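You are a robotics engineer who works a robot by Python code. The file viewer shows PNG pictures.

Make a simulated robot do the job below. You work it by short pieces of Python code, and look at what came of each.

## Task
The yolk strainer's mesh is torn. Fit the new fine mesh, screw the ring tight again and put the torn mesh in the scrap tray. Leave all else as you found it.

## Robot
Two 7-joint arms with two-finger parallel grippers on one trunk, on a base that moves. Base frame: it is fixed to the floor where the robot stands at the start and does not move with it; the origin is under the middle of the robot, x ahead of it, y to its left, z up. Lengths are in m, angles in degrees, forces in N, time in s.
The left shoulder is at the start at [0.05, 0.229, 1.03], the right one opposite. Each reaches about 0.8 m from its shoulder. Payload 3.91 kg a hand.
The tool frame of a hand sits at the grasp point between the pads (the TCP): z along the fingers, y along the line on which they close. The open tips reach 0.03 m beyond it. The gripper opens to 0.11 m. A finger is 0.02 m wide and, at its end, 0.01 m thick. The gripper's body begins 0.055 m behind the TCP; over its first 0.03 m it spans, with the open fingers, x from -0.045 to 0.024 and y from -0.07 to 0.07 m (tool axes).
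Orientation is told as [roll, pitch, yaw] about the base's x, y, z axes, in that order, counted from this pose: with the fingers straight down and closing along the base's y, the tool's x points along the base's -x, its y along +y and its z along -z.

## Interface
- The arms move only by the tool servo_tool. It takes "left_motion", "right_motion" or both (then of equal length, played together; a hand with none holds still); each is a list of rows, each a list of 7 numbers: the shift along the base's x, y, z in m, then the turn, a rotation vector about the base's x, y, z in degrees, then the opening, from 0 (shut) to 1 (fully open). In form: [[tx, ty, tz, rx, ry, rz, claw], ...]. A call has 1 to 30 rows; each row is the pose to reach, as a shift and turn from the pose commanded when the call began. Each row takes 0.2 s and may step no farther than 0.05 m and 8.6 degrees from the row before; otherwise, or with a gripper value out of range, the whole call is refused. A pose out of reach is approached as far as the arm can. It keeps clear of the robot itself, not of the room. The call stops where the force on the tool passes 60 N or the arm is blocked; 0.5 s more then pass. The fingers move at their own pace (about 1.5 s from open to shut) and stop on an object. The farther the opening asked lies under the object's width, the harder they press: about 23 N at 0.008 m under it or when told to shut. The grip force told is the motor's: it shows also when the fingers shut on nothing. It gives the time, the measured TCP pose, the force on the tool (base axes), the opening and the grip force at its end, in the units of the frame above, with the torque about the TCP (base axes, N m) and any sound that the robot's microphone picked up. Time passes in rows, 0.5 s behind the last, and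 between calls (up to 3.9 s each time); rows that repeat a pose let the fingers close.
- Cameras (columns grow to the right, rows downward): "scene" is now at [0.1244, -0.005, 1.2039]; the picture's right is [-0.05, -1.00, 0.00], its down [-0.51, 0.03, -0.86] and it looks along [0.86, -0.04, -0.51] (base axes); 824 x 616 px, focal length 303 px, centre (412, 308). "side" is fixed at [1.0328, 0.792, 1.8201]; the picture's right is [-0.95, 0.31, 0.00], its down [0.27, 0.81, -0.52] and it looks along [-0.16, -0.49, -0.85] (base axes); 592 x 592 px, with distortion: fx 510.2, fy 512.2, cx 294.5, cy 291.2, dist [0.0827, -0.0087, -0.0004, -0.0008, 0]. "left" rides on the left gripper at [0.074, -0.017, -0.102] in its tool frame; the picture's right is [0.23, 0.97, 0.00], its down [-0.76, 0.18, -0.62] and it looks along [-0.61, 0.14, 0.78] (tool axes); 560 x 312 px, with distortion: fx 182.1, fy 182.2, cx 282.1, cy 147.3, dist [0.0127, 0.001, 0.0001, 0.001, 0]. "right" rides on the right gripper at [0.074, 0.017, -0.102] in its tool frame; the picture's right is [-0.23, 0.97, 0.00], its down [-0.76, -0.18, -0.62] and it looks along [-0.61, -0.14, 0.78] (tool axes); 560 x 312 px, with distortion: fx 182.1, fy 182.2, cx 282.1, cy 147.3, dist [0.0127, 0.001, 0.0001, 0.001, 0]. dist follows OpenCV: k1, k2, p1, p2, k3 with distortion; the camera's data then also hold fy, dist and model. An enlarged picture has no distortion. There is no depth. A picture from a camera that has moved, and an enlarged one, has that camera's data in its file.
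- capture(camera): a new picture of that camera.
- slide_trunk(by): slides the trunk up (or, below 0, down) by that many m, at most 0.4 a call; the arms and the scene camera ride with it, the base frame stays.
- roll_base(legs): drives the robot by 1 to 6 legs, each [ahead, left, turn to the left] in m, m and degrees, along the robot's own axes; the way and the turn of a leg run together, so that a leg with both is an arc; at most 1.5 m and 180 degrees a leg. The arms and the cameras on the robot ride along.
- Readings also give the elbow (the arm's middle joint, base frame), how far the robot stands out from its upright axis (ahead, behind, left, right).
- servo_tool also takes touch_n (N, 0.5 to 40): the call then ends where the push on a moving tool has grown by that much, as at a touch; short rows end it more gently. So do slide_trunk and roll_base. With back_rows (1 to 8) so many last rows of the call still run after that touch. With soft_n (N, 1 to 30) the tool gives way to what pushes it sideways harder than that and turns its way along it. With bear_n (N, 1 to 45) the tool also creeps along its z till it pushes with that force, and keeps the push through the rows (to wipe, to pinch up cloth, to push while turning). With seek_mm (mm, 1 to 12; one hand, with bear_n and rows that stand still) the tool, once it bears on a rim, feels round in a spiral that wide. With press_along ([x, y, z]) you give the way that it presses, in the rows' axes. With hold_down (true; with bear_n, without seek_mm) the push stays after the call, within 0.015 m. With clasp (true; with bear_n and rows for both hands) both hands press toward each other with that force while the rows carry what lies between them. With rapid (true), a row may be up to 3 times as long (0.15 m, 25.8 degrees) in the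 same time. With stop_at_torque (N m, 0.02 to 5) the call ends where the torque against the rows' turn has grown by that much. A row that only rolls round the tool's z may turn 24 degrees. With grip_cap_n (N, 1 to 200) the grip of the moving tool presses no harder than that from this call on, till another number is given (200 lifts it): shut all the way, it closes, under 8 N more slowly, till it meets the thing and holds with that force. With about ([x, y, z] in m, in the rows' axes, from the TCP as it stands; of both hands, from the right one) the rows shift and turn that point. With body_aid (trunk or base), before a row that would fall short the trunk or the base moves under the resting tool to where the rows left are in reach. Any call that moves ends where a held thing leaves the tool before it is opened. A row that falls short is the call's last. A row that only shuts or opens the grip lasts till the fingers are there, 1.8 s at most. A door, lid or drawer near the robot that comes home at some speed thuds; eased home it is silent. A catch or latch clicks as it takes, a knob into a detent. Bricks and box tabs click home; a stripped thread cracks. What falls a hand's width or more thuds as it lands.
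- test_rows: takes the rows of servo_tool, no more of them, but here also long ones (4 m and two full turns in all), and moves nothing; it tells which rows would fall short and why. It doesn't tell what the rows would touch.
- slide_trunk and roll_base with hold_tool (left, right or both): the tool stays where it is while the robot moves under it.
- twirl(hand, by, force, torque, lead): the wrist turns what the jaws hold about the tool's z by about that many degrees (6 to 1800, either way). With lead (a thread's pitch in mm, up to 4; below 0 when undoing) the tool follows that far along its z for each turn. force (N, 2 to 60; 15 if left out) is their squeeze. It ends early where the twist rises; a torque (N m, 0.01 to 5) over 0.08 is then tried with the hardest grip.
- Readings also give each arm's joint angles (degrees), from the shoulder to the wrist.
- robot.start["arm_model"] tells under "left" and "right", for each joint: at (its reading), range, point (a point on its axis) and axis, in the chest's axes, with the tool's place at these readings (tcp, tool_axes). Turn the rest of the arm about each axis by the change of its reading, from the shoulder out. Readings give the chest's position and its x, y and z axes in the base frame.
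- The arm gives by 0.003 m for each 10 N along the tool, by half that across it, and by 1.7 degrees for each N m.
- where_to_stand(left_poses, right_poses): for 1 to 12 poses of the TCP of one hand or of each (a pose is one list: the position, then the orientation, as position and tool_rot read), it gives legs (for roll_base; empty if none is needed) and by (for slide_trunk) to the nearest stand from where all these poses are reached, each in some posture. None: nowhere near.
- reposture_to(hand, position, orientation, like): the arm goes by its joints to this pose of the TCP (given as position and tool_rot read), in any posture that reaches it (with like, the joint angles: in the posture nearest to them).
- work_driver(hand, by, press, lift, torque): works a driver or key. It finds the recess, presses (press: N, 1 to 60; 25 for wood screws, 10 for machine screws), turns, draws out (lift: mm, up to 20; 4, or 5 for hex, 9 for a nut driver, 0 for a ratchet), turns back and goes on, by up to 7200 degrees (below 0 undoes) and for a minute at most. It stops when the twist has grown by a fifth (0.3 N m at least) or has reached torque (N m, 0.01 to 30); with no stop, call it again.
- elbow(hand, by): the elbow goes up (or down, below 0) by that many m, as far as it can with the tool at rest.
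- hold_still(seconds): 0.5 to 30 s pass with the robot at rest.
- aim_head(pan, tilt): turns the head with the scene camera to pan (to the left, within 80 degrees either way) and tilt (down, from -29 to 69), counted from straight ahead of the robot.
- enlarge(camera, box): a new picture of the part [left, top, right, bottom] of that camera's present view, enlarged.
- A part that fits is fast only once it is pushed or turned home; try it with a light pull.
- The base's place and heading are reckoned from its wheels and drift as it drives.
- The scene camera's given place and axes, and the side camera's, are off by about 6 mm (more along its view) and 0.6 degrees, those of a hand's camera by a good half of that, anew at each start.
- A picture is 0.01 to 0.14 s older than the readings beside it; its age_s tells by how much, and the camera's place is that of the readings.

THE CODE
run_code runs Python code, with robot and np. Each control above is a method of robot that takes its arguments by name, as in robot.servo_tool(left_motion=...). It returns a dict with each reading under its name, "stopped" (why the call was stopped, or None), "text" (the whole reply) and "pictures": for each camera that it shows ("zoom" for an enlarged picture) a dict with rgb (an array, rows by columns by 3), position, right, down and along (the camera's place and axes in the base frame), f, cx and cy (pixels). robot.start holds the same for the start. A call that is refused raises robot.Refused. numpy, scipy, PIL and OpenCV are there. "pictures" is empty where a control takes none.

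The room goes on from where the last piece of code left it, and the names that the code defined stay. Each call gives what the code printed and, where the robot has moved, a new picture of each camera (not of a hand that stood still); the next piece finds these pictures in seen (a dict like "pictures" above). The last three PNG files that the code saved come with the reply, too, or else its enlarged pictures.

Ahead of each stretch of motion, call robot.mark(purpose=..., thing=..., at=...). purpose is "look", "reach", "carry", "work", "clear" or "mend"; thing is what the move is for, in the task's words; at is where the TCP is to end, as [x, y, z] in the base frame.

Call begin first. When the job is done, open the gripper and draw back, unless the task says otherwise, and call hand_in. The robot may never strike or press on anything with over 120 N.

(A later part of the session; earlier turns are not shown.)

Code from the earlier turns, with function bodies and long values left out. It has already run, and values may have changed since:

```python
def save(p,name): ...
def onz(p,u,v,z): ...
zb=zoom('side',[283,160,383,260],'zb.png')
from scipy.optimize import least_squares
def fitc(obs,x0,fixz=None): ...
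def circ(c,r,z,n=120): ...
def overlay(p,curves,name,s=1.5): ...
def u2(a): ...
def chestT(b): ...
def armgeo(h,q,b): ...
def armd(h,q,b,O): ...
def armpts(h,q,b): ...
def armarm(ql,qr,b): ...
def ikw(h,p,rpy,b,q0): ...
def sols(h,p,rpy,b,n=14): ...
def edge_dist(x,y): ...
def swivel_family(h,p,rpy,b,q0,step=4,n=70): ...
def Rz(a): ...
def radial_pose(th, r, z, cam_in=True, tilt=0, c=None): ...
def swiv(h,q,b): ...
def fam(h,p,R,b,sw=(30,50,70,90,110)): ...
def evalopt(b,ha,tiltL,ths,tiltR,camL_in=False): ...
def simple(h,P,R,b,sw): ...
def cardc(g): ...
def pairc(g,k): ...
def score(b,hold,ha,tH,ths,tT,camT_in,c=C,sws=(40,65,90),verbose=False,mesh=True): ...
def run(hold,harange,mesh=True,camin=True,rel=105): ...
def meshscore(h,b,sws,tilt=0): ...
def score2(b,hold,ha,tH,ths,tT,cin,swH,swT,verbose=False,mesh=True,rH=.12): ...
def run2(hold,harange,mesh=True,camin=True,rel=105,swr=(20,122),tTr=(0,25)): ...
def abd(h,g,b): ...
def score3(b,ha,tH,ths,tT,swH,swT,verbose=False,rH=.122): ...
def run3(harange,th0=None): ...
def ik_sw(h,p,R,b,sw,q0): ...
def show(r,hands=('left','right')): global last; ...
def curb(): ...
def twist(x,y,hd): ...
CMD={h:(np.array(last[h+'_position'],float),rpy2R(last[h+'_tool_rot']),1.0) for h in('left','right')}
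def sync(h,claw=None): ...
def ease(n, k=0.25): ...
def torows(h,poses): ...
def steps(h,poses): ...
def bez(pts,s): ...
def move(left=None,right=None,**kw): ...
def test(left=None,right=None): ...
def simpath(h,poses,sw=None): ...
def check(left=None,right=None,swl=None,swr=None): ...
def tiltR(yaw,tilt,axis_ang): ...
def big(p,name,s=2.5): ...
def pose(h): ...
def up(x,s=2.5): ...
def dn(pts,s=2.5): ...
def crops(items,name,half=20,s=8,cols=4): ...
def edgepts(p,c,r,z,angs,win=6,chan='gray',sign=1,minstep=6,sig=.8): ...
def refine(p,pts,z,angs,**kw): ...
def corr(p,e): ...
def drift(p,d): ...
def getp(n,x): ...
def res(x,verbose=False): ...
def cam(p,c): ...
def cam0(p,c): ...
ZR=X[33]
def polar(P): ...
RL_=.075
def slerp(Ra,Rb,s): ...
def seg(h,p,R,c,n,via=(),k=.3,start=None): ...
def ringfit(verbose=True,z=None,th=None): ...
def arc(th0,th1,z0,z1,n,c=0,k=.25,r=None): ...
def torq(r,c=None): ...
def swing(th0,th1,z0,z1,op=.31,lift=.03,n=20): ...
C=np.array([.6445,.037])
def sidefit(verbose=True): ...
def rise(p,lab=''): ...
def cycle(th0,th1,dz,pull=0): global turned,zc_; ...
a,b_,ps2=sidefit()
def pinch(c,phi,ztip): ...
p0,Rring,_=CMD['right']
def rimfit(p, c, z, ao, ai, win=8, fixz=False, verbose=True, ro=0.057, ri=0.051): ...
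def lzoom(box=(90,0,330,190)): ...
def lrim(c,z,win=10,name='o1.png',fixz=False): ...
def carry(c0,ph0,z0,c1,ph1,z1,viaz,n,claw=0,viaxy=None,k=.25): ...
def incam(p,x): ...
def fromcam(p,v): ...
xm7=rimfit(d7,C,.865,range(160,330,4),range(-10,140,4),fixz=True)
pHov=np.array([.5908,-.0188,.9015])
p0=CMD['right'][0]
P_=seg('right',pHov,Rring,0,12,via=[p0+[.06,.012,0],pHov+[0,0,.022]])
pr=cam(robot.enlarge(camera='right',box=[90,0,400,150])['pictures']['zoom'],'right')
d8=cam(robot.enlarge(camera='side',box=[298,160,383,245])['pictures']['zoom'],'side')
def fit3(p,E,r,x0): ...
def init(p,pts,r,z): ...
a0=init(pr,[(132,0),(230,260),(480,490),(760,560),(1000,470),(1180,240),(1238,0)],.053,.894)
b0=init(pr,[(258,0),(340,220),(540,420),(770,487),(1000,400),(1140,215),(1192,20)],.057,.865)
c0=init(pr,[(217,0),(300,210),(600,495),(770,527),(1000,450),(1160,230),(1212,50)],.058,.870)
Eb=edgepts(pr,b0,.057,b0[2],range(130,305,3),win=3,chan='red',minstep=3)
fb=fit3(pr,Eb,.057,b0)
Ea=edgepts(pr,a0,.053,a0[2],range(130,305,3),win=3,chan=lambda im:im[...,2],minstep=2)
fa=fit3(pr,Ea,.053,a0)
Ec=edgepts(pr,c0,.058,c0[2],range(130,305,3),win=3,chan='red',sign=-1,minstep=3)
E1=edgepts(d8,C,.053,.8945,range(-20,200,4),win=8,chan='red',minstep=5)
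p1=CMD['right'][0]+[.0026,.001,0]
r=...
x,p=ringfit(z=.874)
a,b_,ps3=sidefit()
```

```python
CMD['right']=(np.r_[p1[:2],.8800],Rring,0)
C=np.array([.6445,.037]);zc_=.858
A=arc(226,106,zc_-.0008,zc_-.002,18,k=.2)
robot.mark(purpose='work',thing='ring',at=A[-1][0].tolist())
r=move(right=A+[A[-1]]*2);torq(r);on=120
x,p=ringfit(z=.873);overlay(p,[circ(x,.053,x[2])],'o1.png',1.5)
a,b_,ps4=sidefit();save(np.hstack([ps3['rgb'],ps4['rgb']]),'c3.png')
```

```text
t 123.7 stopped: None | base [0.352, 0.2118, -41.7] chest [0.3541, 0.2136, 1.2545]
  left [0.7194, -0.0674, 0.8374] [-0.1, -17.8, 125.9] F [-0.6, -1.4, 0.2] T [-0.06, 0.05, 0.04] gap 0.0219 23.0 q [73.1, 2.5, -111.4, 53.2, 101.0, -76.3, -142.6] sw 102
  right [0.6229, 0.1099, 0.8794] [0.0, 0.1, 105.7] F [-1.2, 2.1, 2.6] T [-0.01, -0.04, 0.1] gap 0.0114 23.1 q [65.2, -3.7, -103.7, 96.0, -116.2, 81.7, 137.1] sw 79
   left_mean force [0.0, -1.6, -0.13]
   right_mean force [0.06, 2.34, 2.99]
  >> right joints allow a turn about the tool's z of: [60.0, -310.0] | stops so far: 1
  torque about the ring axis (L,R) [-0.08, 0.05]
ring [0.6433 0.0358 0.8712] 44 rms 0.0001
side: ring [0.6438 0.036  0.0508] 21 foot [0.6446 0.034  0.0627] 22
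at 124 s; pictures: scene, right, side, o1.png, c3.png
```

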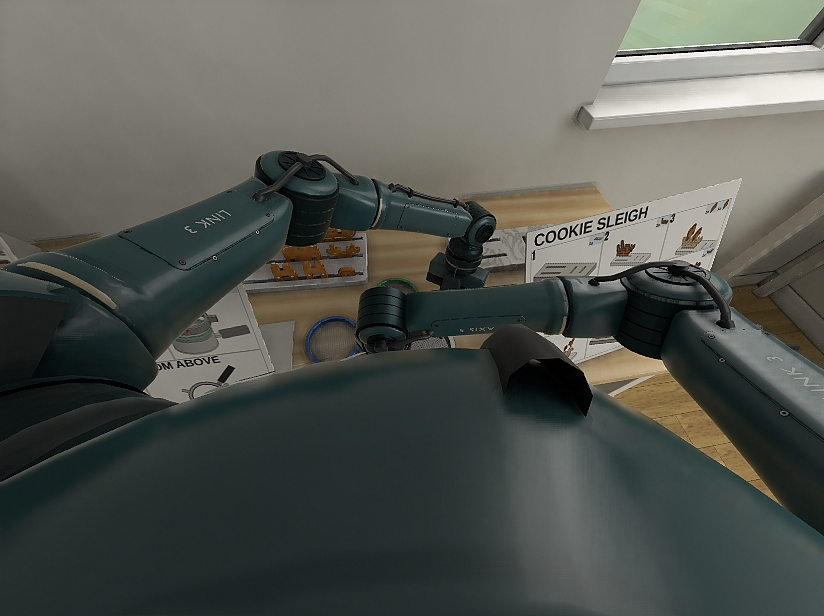

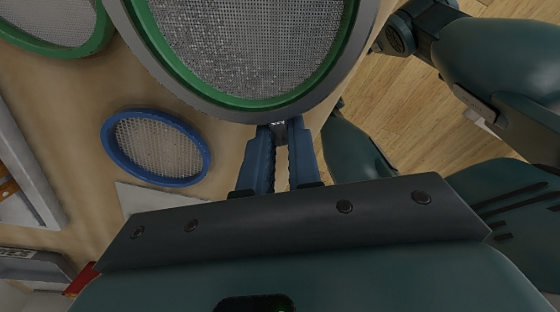

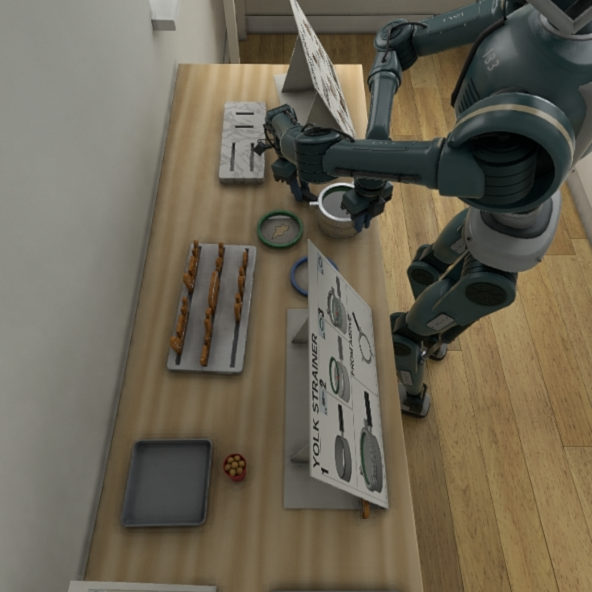

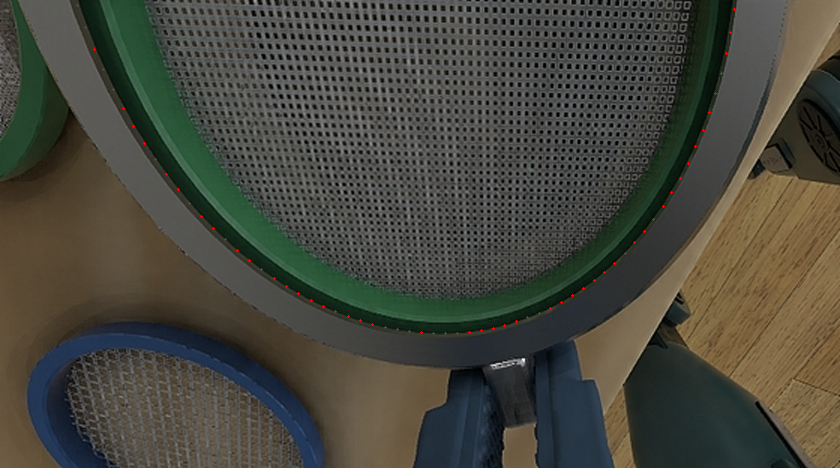

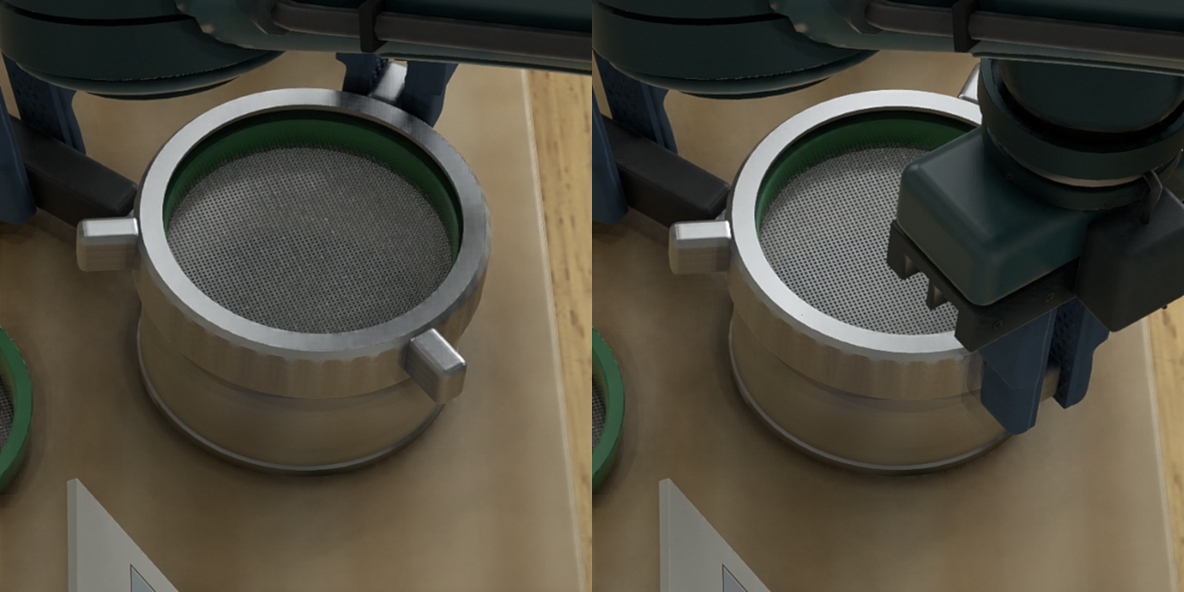

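```python
def regrip(th_from,th_to,z):
    p0,R0_,_=CMD['right'];z0=p0[2]-.022
    S_=swing(th_from,th_to,z0,z)
    robot.mark(purpose='reach',thing='next lug of the ring',at=S_[-1][0].tolist())
    r=move(right=[(p0,R0_,.31)]+S_+[(S_[-1][0],S_[-1][1],0)]);torq(r)
    return not r['stopped'] and abs(r['right_finger_gap']-.0115)<.002
def tighten(th0,th1,z,n=18,tq=.3):
    global on
    A=arc(th0,th1,z,z-.0011*(th0-th1)/120,n,k=.2)
    robot.mark(purpose='work',thing='ring',at=A[-1][0].tolist())
    r=move(right=A,stop_at_torque=tq);torq(r);return r
zc_=.8565
for k in range(2):
    if not regrip(106,226,zc_): print('grip?');break
    r=tighten(226,106,zc_)
    if r['stopped']: break
    zc_-=.001;on+=120
    x,p=ringfit(z=.871);print('on',on)
a,b_,ps5=sidefit();save(np.hstack([ps4['rgb'],ps5['rgb']]),'c3.png')
```

```text
t 130.3 stopped: None | base [0.352, 0.2118, -41.7] chest [0.354, 0.214, 1.2546]
  left [0.7195, -0.0673, 0.8374] [-0.1, -17.7, 125.6] F [0.2, 0.0, 0.5] T [0.06, -0.13, -0.03] gap 0.0219 22.8 q [73.0, 2.5, -111.5, 53.1, 101.0, -76.1, -142.7] sw 103
  right [0.5925, -0.0168, 0.8777] [-0.4, -0.2, -134.6] F [0.1, -1.0, 0.3] T [-0.08, 0.02, 0.02] gap 0.0114 23.0 q [81.0, 13.4, -116.6, 105.2, -107.0, 65.4, 10.2] sw 102
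  >> right joints allow a turn about the tool's z of: [200.0, -180.0] | stops so far: 1
  torque about the ring axis (L,R) [-0.01, 0.08]
t 134.5 stopped: None | base [0.352, 0.2118, -41.7] chest [0.354, 0.2142, 1.2542]
  left [0.7193, -0.067, 0.8373] [-0.1, -17.7, 125.7] F [-0.1, 1.5, 0.2] T [-0.2, 0.1, -0.07] gap 0.0219 22.7 q [73.1, 2.5, -111.5, 53.2, 100.9, -76.1, -142.6] sw 103
  right [0.6221, 0.1094, 0.8779] [-0.1, 0.1, 106.2] F [1.0, 0.9, 0.5] T [0.09, -0.05, 0.16] gap 0.0114 22.9 q [61.6, -2.9, -101.0, 95.8, -119.4, 84.6, 134.9] sw 74
  >> right joints allow a turn about the tool's z of: [60.0, -310.0] | stops so far: 1
  torque about the ring axis (L,R) [0.03, 0.07]
ring [0.644  0.036  0.8703] 44 rms 0.00014
on 240
t 140.3 stopped: None | base [0.352, 0.2118, -41.7] chest [0.3544, 0.2146, 1.2573]
  left [0.7195, -0.0672, 0.8374] [-0.1, -17.7, 125.7] F [0.4, 1.2, 0.7] T [-0.04, 0.03, 0.01] gap 0.0219 22.9 q [72.9, 2.5, -111.5, 53.0, 100.9, -76.1, -142.8] sw 103
  right [0.5913, -0.016, 0.8768] [-0.2, -0.1, -134.3] F [0.4, -1.8, -0.3] T [-0.06, 0.0, 0.0] gap 0.0114 23.5 q [79.1, 14.0, -115.1, 105.2, -108.6, 66.9, 9.8] sw 99
  >> right joints allow a turn about the tool's z of: [200.0, -180.0] | stops so far: 1
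  torque about the ring axis (L,R) [0.14, 0.12]
t 144.3 stopped: None | base [0.352, 0.2118, -41.7] chest [0.3533, 0.2153, 1.254]
  left [0.7175, -0.0663, 0.8372] [-0.2, -18.0, 125.5] F [-2.2, 2.0, 0.5] T [-0.01, 0.07, -0.05] gap 0.0219 22.9 q [73.1, 2.5, -111.5, 53.2, 101.0, -76.5, -142.6] sw 103
  right [0.6234, 0.1099, 0.8761] [-0.2, 0.0, 105.9] F [2.3, -1.3, 0.5] T [-0.04, -0.01, 0.17] gap 0.0114 22.8 q [58.4, -2.3, -98.0, 95.9, -122.2, 87.2, 133.3] sw 70
  >> right joints allow a turn about the tool's z of: [60.0, -310.0] | stops so far: 1
  torque about the ring axis (L,R) [-0.13, 0.03]
ring [0.6442 0.0376 0.871 ] 44 rms 0.00016
on 360
side: ring [0.6433 0.0361 0.0523] 20 foot [0.6439 0.0373 0.0609] 23
at 144 s; pictures: scene, side, c3.png
```

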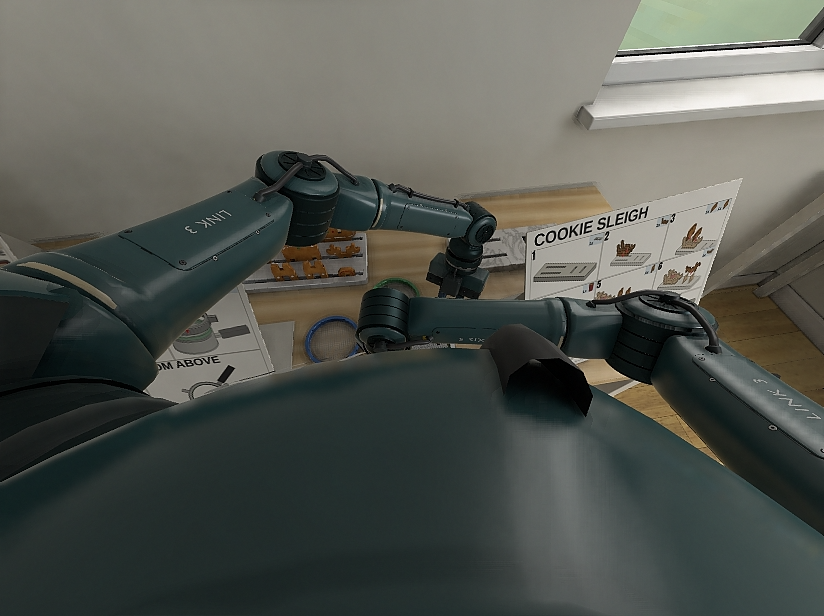

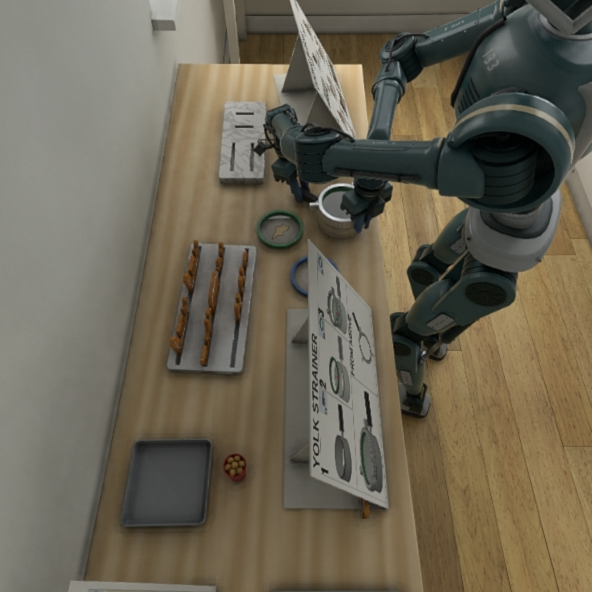

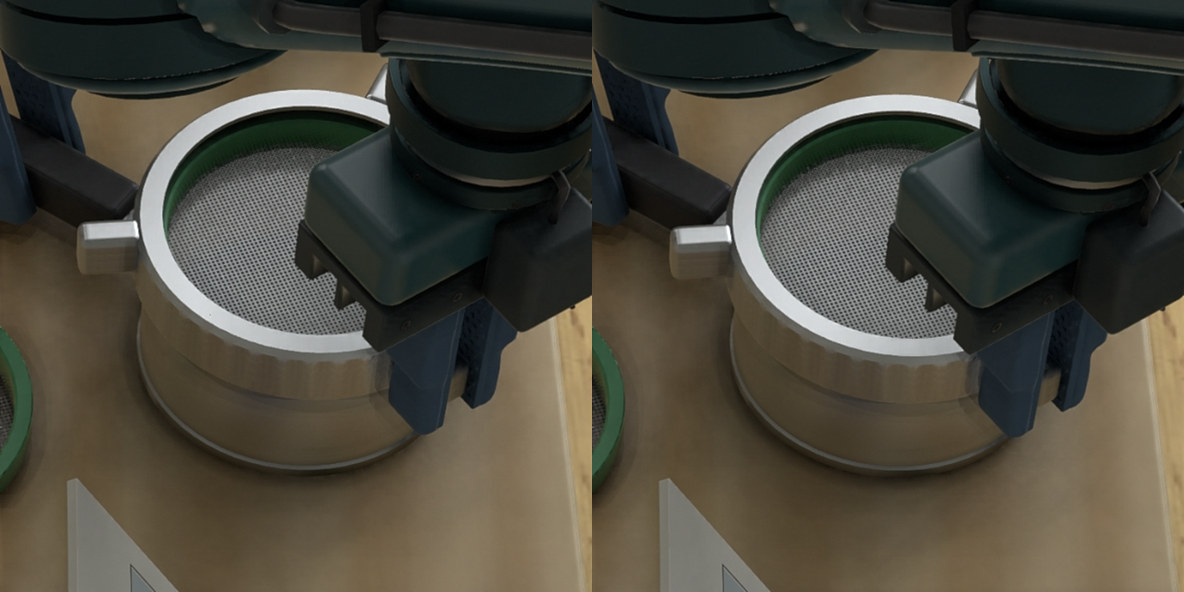

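```python
def sidez(p):
    # ring top's height over the body's foot, from the arcs that the right hand leaves free
    E1=edgepts(p,C,.053,ZR+.001,range(-100,80,3),win=8,chan='red',minstep=6)
    E2=edgepts(p,C,.0595,.803,range(10,95,3),win=5,chan='gray',sign=-1,minstep=1.5)
    def f(x): return [np.linalg.norm(onz(p,u,v,x[2])[:2]-x[:2])-.053 for u,v in E1]+[np.linalg.norm(onz(p,u,v,.803)[:2]-x[:2])-.0592 for u,v in E2]
    s=least_squares(f,[*C,ZR],loss='soft_l1',f_scale=.0002);return s.x.round(4),len(E1),len(E2)
for lab,p in(('start',cam(zb,'side')),('0',ps3),('120',ps4),('360',ps5)): print(lab,sidez(p))
if regrip(106,226,zc_):
    r=tighten(226,106,zc_)
    if not r['stopped']: zc_-=.001;on+=120
a,b_,ps6=sidefit();print(on,sidez(ps6));save(np.hstack([ps5['rgb'],ps6['rgb']]),'c3.png')
```

```text
start (array([0.6433, 0.0358, 0.8672]), 60, 29)
0 (array([0.6432, 0.0361, 0.8716]), 58, 28)
120 (array([0.643 , 0.036 , 0.8707]), 60, 19)
360 (array([0.6428, 0.0364, 0.869 ]), 60, 23)
t 150.1 stopped: None | base [0.352, 0.2118, -41.7] chest [0.355, 0.2149, 1.2524]
  left [0.7177, -0.0667, 0.8375] [-0.1, -17.9, 125.6] F [-0.6, -0.3, 0.4] T [-0.04, -0.15, -0.05] gap 0.0219 22.6 q [73.5, 2.8, -111.4, 53.9, 101.0, -76.4, -142.4] sw 103
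  right [0.5909, -0.0169, 0.8767] [-0.2, -0.1, -134.4] F [0.7, -0.1, 0.6] T [-0.1, 0.0, -0.01] gap 0.0114 22.9 q [77.7, 15.3, -112.6, 105.9, -109.4, 69.3, 9.0] sw 97
  >> right joints allow a turn about the tool's z of: [200.0, -180.0] | stops so far: 1
  torque about the ring axis (L,R) [-0.13, 0.03]
t 154.8 stopped: None | base [0.352, 0.2118, -41.7] chest [0.3539, 0.2147, 1.2542]
  left [0.7176, -0.0668, 0.8375] [0.0, -17.8, 125.7] F [-0.5, 0.1, 0.5] T [-0.14, 0.07, 0.02] gap 0.0219 23.0 q [73.2, 2.6, -111.4, 53.4, 101.0, -76.3, -142.5] sw 102
  right [0.6215, 0.11, 0.8762] [0.0, 0.0, 106.2] F [-0.5, -0.2, 0.1] T [0.06, -0.04, 0.13] gap 0.0114 23.6 q [55.5, -2.1, -95.4, 95.9, -124.7, 90.1, 131.5] sw 65
  >> right joints allow a turn about the tool's z of: [60.0, -310.0] | stops so far: 1
  torque about the ring axis (L,R) [-0.02, 0.17]
side: ring [0.6453 0.0384 0.0506] 24 foot [0.6453 0.0368 0.0604] 22
480 (array([0.6431, 0.0361, 0.8677]), 60, 28)
at 155 s; pictures: scene, side, c3.png
```

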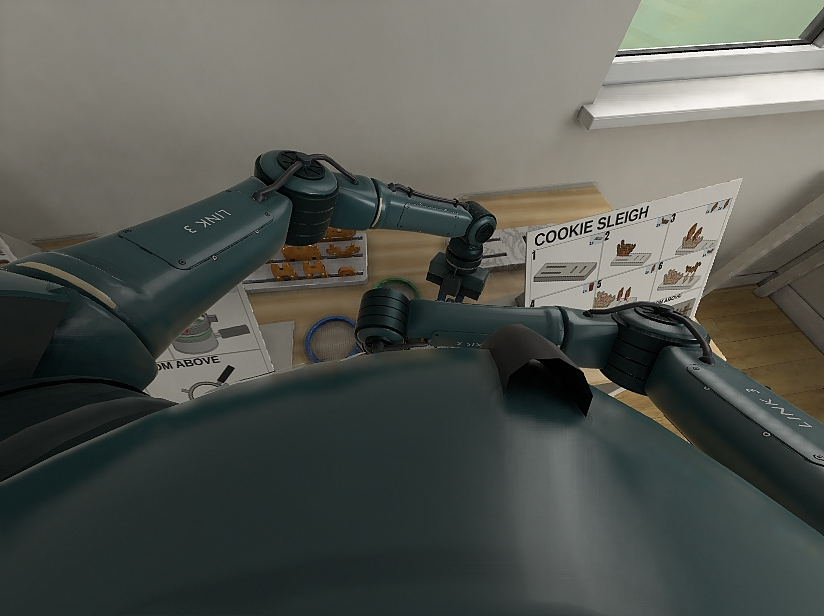

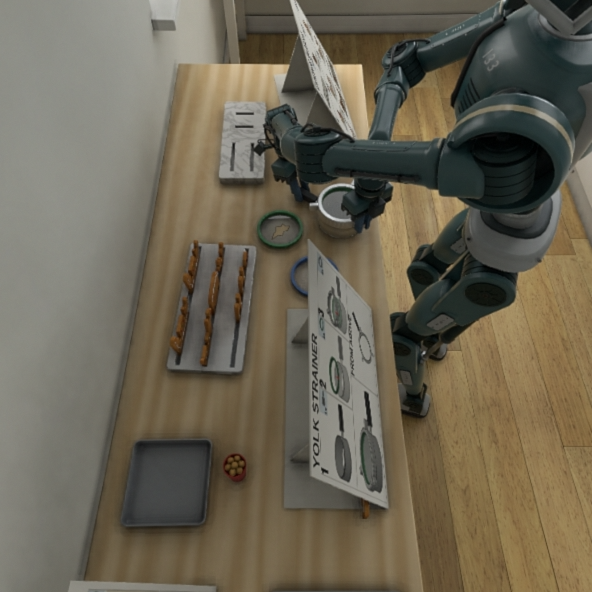

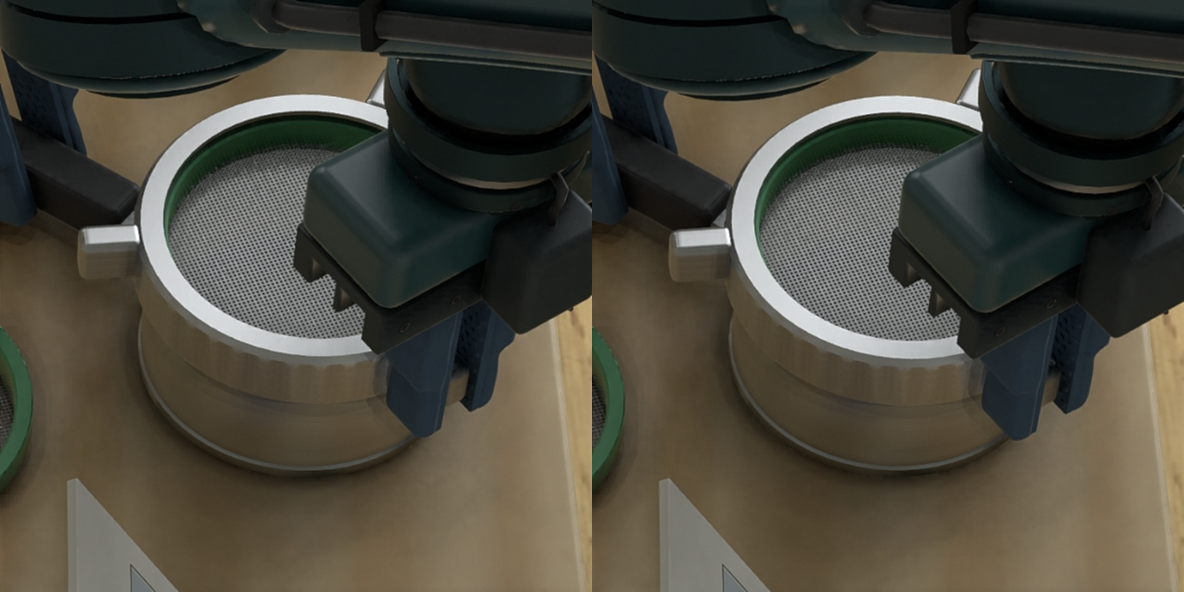

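```python
def thnow():
    P,R=pose('right');return np.degrees(np.arctan2(-R[1,0],-R[0,0]))%360
if regrip(106,226,zc_):
    ths=np.r_[224,220,214,208,202,197,193,189,186,183,180,177,174,171,168,165,162,159,156,153,150]
    A=[(*radial_pose(t,RL_,zc_-.001*(226-t)/120,True,0),0) for t in ths]
    robot.mark(purpose='work',thing='ring',at=A[14][0].tolist())
    r=move(right=A,stop_at_torque=.25);torq(r);print(thnow())
a,b_,ps7=sidefit();print(sidez(ps7));save(np.hstack([robot.enlarge(camera='side',box=[283,160,383,260])['pictures']['zoom']['rgb'],zb['rgb']]),'c3.png')
```

```text
t 161.1 stopped: None | base [0.352, 0.2118, -41.7] chest [0.3549, 0.2144, 1.2531]
  left [0.7174, -0.0666, 0.8374] [0.0, -17.8, 125.5] F [-1.0, 1.7, 1.4] T [-0.06, -0.05, -0.04] gap 0.0219 22.2 q [73.4, 2.8, -111.4, 53.8, 101.0, -76.3, -142.4] sw 103
  right [0.5895, -0.0169, 0.874] [0.0, 0.0, -134.4] F [3.0, -1.3, -0.5] T [-0.05, 0.09, -0.13] gap 0.0114 22.9 q [75.3, 16.1, -110.7, 105.9, -111.5, 71.0, 8.6] sw 94
  >> right joints allow a turn about the tool's z of: [200.0, -180.0] | stops so far: 1
  torque about the ring axis (L,R) [-0.02, 0.1]
t 164.0 stopped: stopped in row 12 (right hand): the torque grew by the amount asked; the commanded pose is now the measured one | base [0.352, 0.2118, -41.7] chest [0.3548, 0.2147, 1.2532]
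  left [0.717, -0.0663, 0.8374] [-0.1, -17.8, 125.2] F [-0.2, 1.0, -0.2] T [0.01, -0.01, 0.17] gap 0.0219 22.8 q [73.4, 2.7, -111.4, 53.9, 100.9, -76.4, -142.5] sw 102
  right [0.5677, 0.0378, 0.8739] [0.2, 0.1, 179.6] F [0.0, -0.4, 1.3] T [-0.01, -0.03, -0.11] gap 0.0114 23.2 q [66.4, 12.8, -105.4, 110.6, -119.4, 80.2, 62.0] sw 82
  >> right joints allow a turn about the tool's z of: [150.0, -250.0] | stops so far: 1 | stopped in row 12 (right hand): the torque grew by the amount asked; the commanded pose is now the measured one
  torque about the ring axis (L,R) [0.22, -0.08]
179.6
side: ring [0.644  0.0383 0.0528] 39 foot [0.6449 0.0371 0.0609] 22
(array([0.6434, 0.0374, 0.8673]), 60, 29)
at 164 s; pictures: scene, right, side, c3.png
```

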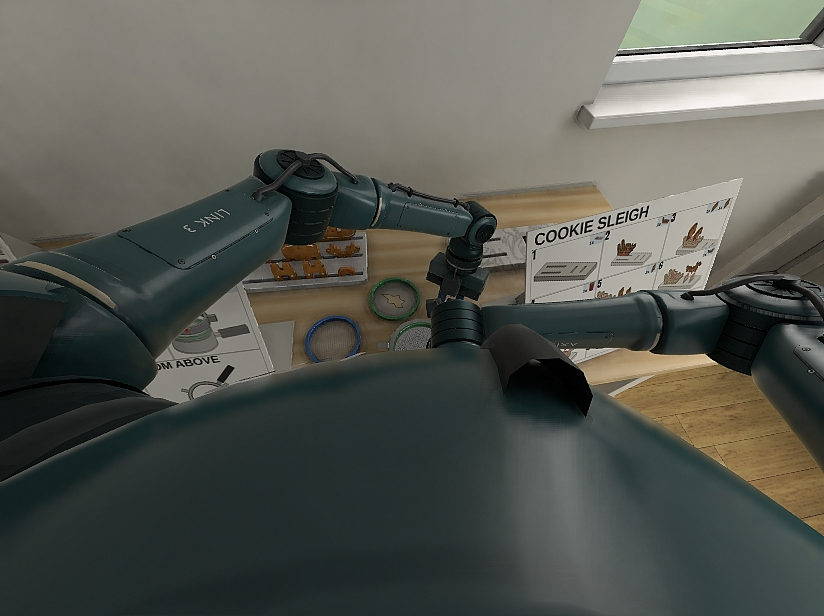

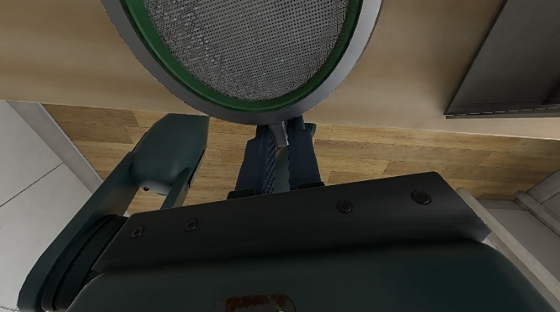

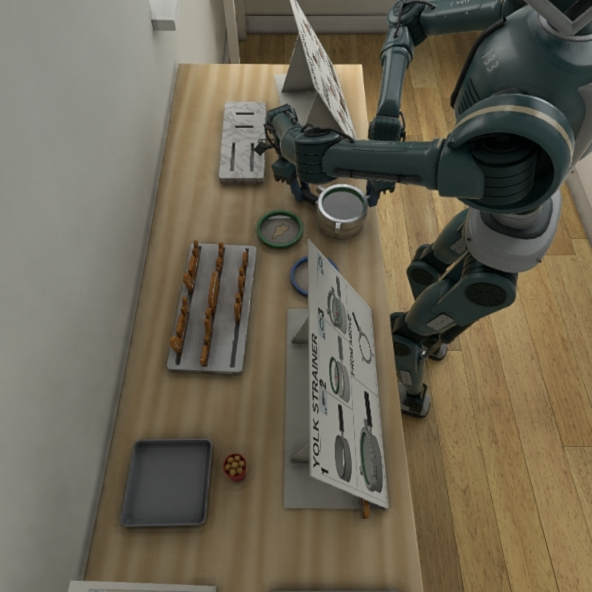

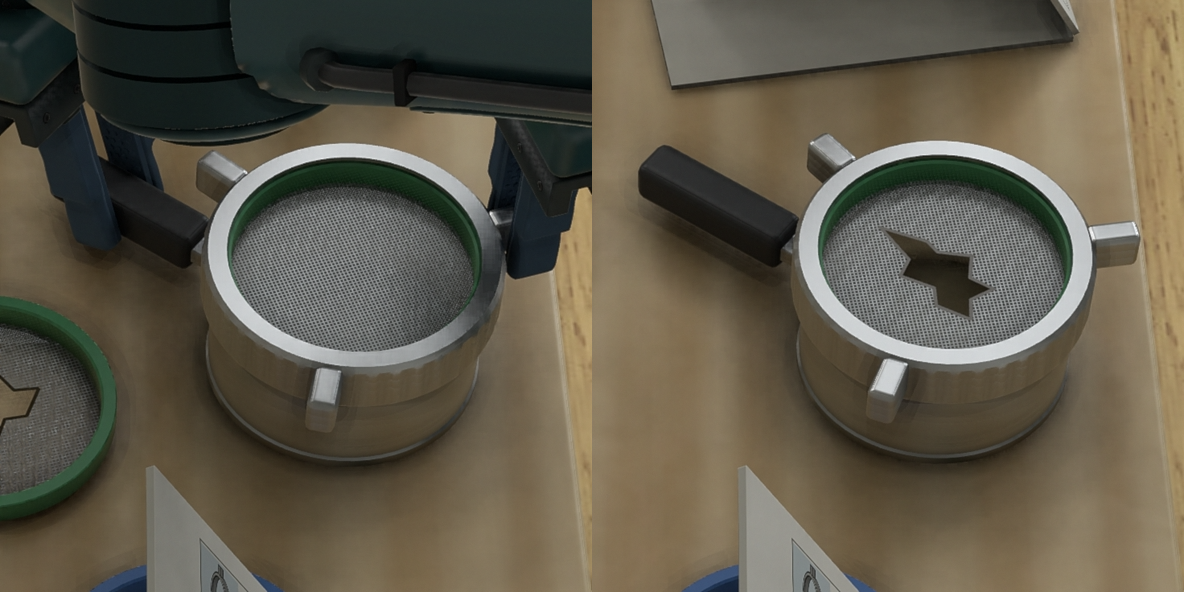

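```python
C=np.array([.6438,.0373])
def orbit(degs,claw=0):
    p0,R0_,_=CMD['right'];c=np.r_[C,0]
    return [(Rz(d)@(p0-c)+c+[0,0,d*.003/360],Rz(d)@R0_,claw) for d in degs]
A=orbit(-2.*np.arange(1,13))
robot.mark(purpose='work',thing='ring',at=A[-1][0].tolist())
r=move(right=A,stop_at_torque=.5);torq(r);print(thnow())
sv=robot.enlarge(camera='side',box=[283,160,383,260])['pictures']['zoom'];save(np.hstack([sv['rgb'],zb['rgb']]),'c3.png')
```

```text
t 168.7 stopped: None | base [0.352, 0.2118, -41.7] chest [0.3545, 0.2145, 1.2532]
  left [0.7175, -0.066, 0.837] [-0.5, -18.0, 123.6] F [-3.1, 4.0, 1.0] T [0.09, -0.12, -0.72] gap 0.0222 22.7 q [73.5, 2.5, -111.7, 54.1, 100.5, -76.8, -143.6] sw 103
  right [0.5754, 0.0655, 0.8751] [0.1, 0.0, 156.6] F [1.5, -5.4, 0.2] T [-0.01, -0.05, 0.45] gap 0.0129 23.4 q [61.4, 8.6, -101.6, 108.1, -122.0, 85.1, 85.4] sw 75
  >> right joints allow a turn about the tool's z of: [120.0, -270.0] | stops so far: 1
  torque about the ring axis (L,R) [-0.75, 0.78]
156.6
at 169 s; pictures: scene, right, side, c3.png
```

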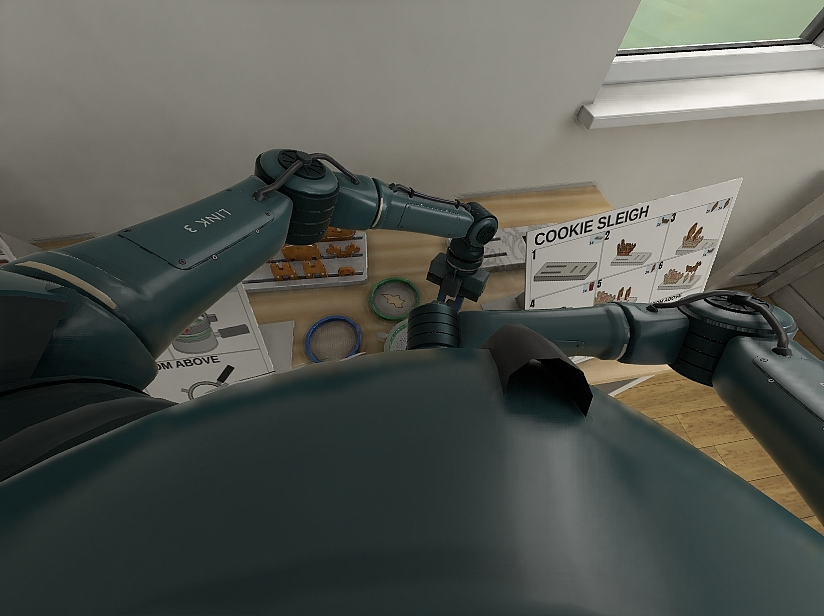

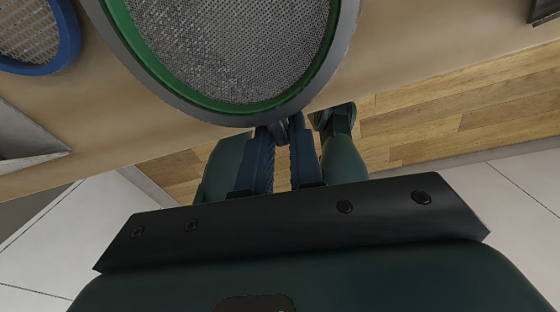

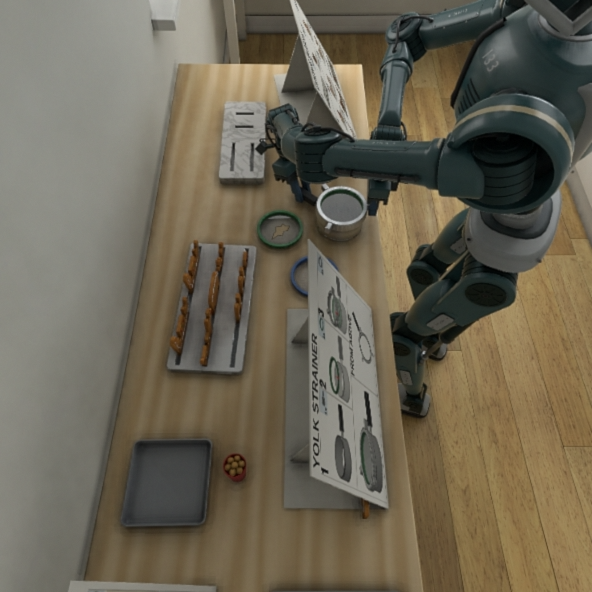

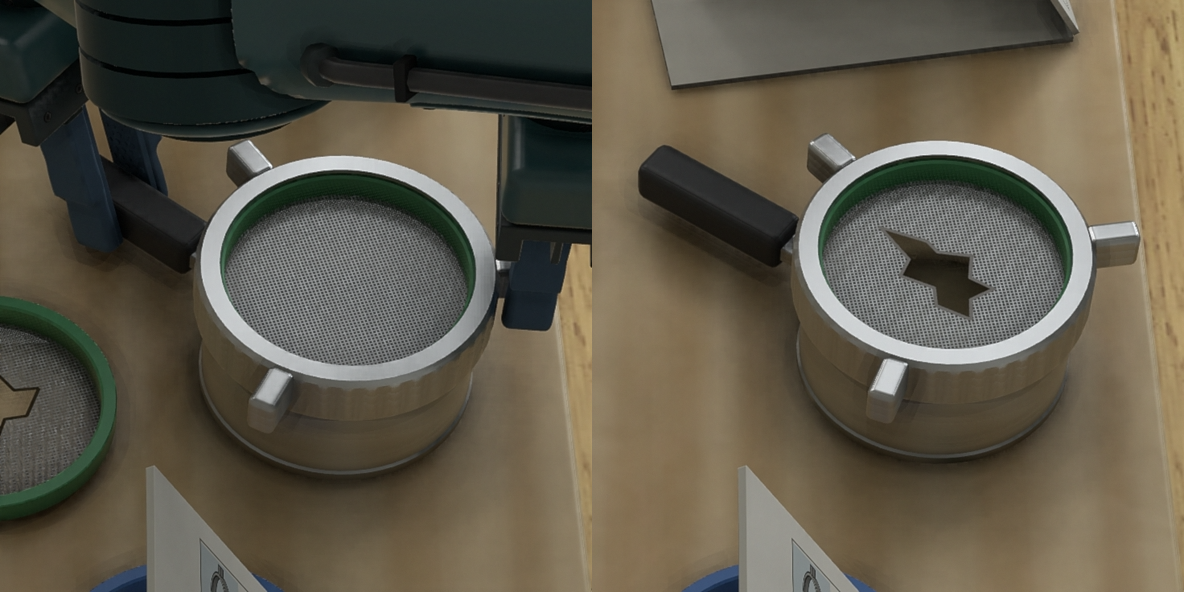

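```python
def angles(p,lugs,hpts):
    p=cam(p,'side')
    E1=edgepts(p,C,.053,ZR,range(0,360,4),win=24,chan='red',minstep=12)
    s=least_squares(lambda x:[np.linalg.norm(onz(p,u,v,ZR)[:2]-x)-.053 for u,v in E1],C,loss='cauchy',f_scale=.0003);c=s.x
    f=lambda q,z: np.degrees(np.arctan2(*(onz(p,*q,z)[:2]-c)[::-1]))
    return c.round(4),[round(f(q,ZR-.002),1) for q in lugs],[round(f(q,.827),1) for q in hpts]
crops([('zb',zb,(229,139)),('zb',zb,(290,393)),('zb',zb,(197,225)),('sv',sv,(241,145)),('sv',sv,(262,402)),('sv',sv,(193,232))],'c1.png',half=25,s=7,cols=3)
```

```text
at 169 s; pictures: c1.png
```

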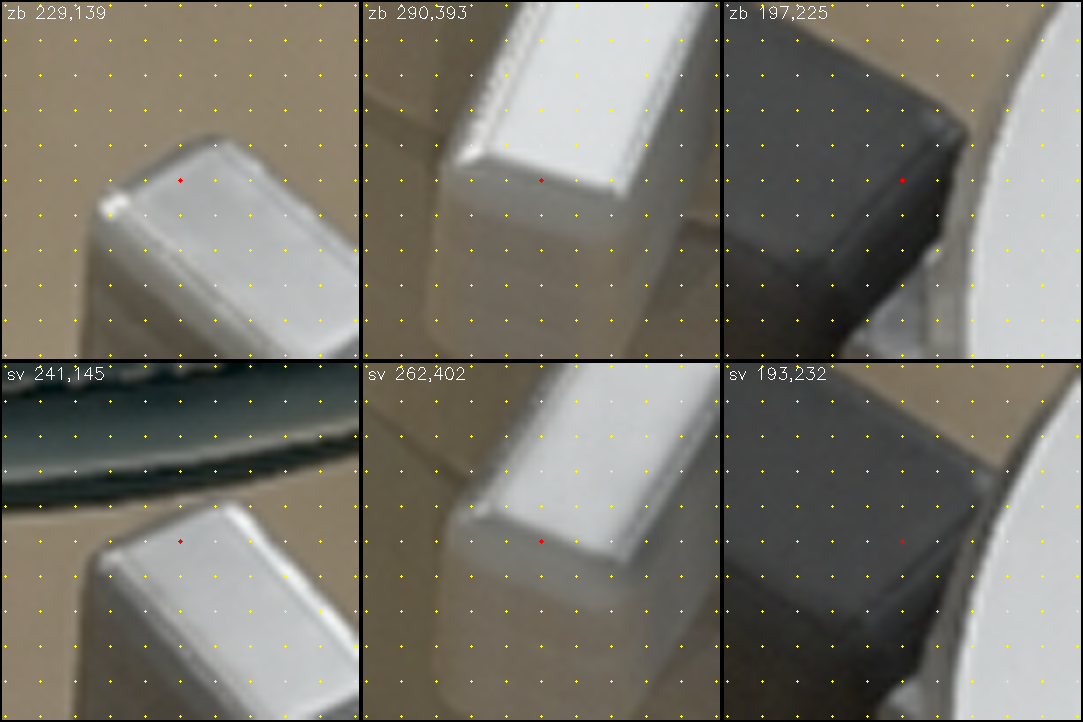

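```python
print('start',angles(zb,[(228,138.5),(292,392)],[(192.5,225.5)]))
print('now',angles(sv,[(240,144),(264,401.5)],[(194.5,232.5)]))
A=orbit([-1,-2,-3,-4]);pull=np.r_[u2(140),0]
A=[(p+pull*.0006*(i+1),R,c) for i,(p,R,c) in enumerate(A)]
robot.mark(purpose='work',thing='ring',at=A[-1][0].tolist())
r=move(right=A+[A[-1]]*2);torq(r);print(thnow())
sv2=robot.enlarge(camera='side',box=[283,160,383,260])['pictures']['zoom'];save(np.hstack([sv['rgb'],sv2['rgb']]),'c3.png')
```

```text
start (array([0.6439, 0.0367]), [-69.9, 51.3], [-56.0])
now (array([0.6491, 0.0441]), [-76.6, 44.4], [-60.1])
t 170.0 stopped: None | base [0.352, 0.2118, -41.7] chest [0.3546, 0.2144, 1.2532]
  left [0.7166, -0.0652, 0.8368] [-0.5, -18.0, 123.5] F [-6.4, 6.3, 2.7] T [0.08, -0.21, -0.77] gap 0.0228 22.5 q [73.5, 2.5, -111.8, 54.4, 100.5, -76.8, -143.4] sw 103
  right [0.5764, 0.0702, 0.8744] [0.4, 0.3, 152.5] F [6.7, -7.4, -1.1] T [0.0, -0.11, 0.4] gap 0.0132 22.8 q [60.5, 7.5, -101.1, 107.6, -122.8, 86.2, 89.8] sw 74
   left_mean force [-5.57, 5.54, 2.61]
   right_mean force [5.47, -8.1, 0.2]
  >> right joints allow a turn about the tool's z of: [110.0, -280.0] | stops so far: 1
  torque about the ring axis (L,R) [-0.94, 0.77]
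152.5
at 170 s; pictures: scene, right, side, c3.png
```

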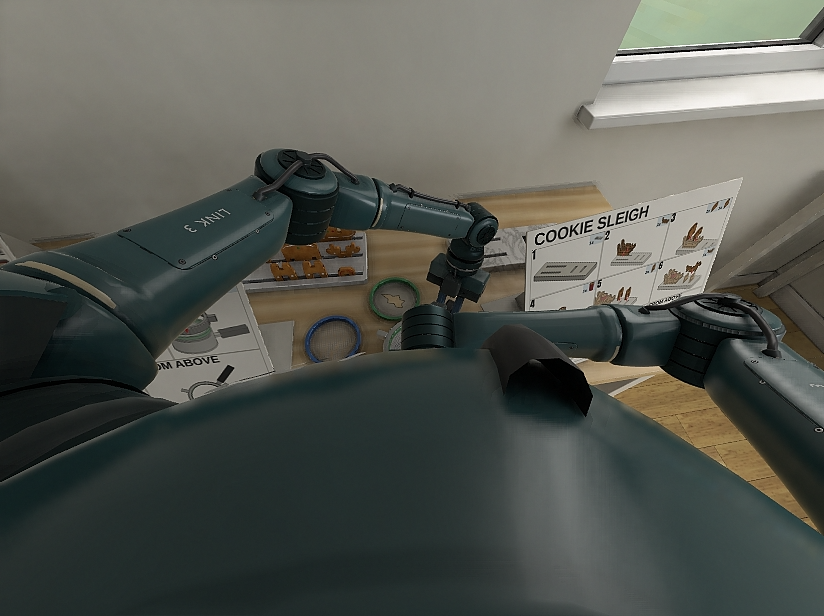

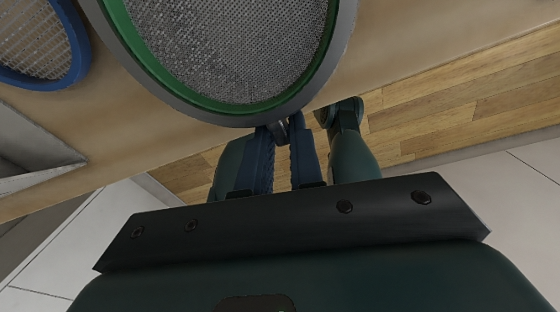

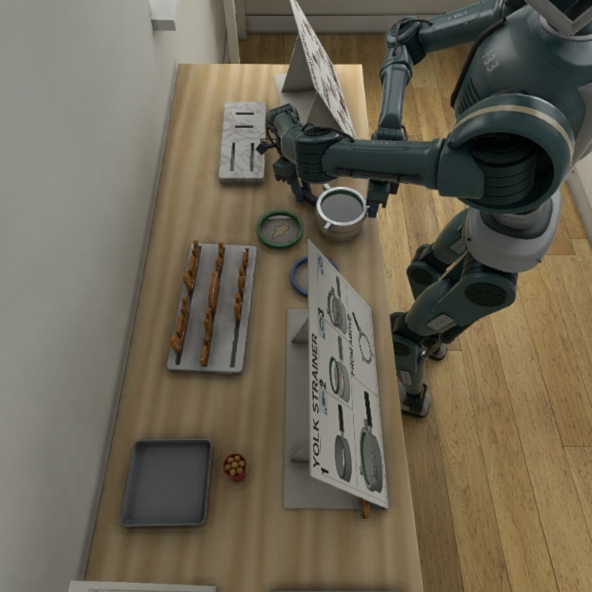

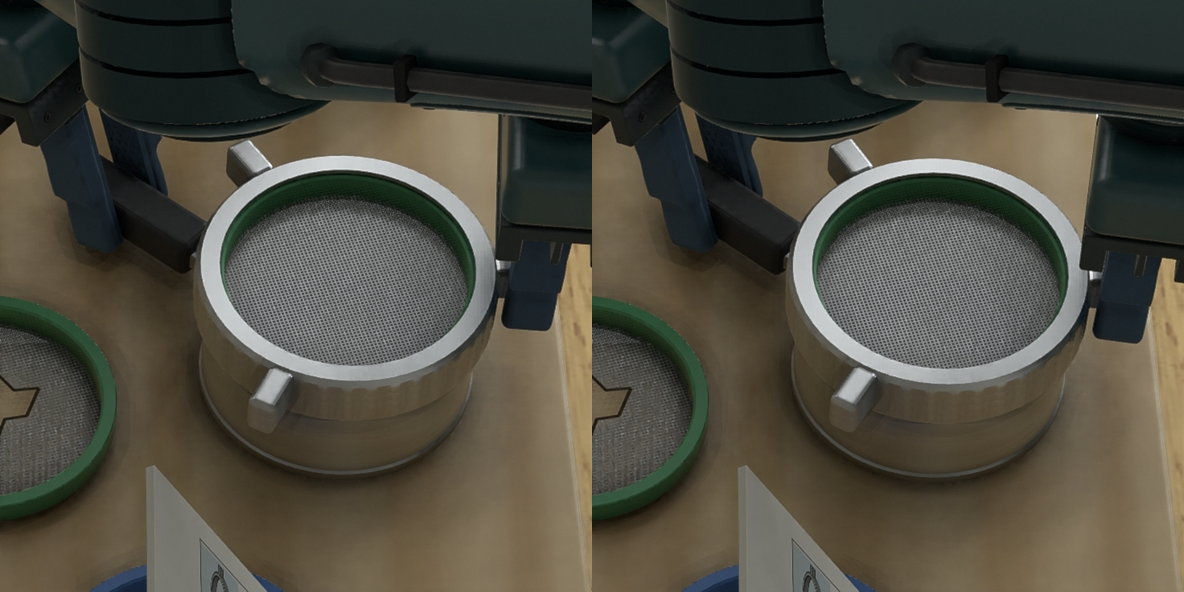

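```python
crops([('sv2',sv2,(250,144)),('sv2',sv2,(254,402)),('sv2',sv2,(194,234))],'c1.png',half=25,s=7,cols=3)
A=orbit([-1,-2,-3,-3.5]);pull=np.r_[u2(140),0]
A=[(p+pull*.0009*(i+1),R,c) for i,(p,R,c) in enumerate(A)]
robot.mark(purpose='work',thing='ring',at=A[-1][0].tolist())
r=move(right=A+[A[-1]]*2);torq(r,np.array([.649,.0465]));print(thnow())
sv3=robot.enlarge(camera='side',box=[283,160,383,260])['pictures']['zoom'];save(np.hstack([sv2['rgb'],sv3['rgb']]),'c3.png')
crops([('sv2',sv2,(250,144)),('sv2',sv2,(254,402)),('sv2',sv2,(194,234)),('sv3',sv3,(250,144)),('sv3',sv3,(254,402)),('sv3',sv3,(194,234))],'c1.png',half=25,s=7,cols=3)
```

```text
t 171.5 stopped: None | base [0.352, 0.2118, -41.7] chest [0.3544, 0.2145, 1.2532]
  left [0.7145, -0.0643, 0.8376] [-0.6, -18.5, 123.7] F [-9.1, 9.1, 3.4] T [0.25, -0.18, -0.62] gap 0.0233 23.3 q [73.4, 2.4, -111.8, 54.4, 100.7, -77.0, -143.2] sw 103
  right [0.5783, 0.0754, 0.8743] [0.5, 0.7, 148.6] F [7.2, -10.1, -0.7] T [0.0, -0.11, 0.42] gap 0.0136 22.9 q [59.6, 6.6, -100.7, 107.2, -123.6, 87.2, 94.0] sw 72
   left_mean force [-7.84, 8.62, 3.57]
   right_mean force [6.58, -10.92, 0.08]
  >> right joints allow a turn about the tool's z of: [110.0, -280.0] | stops so far: 1
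  torque about the ring axis (L,R) [-0.92, 1.0]
148.6
at 172 s; pictures: scene, right, side, c3.png, c1.png
```

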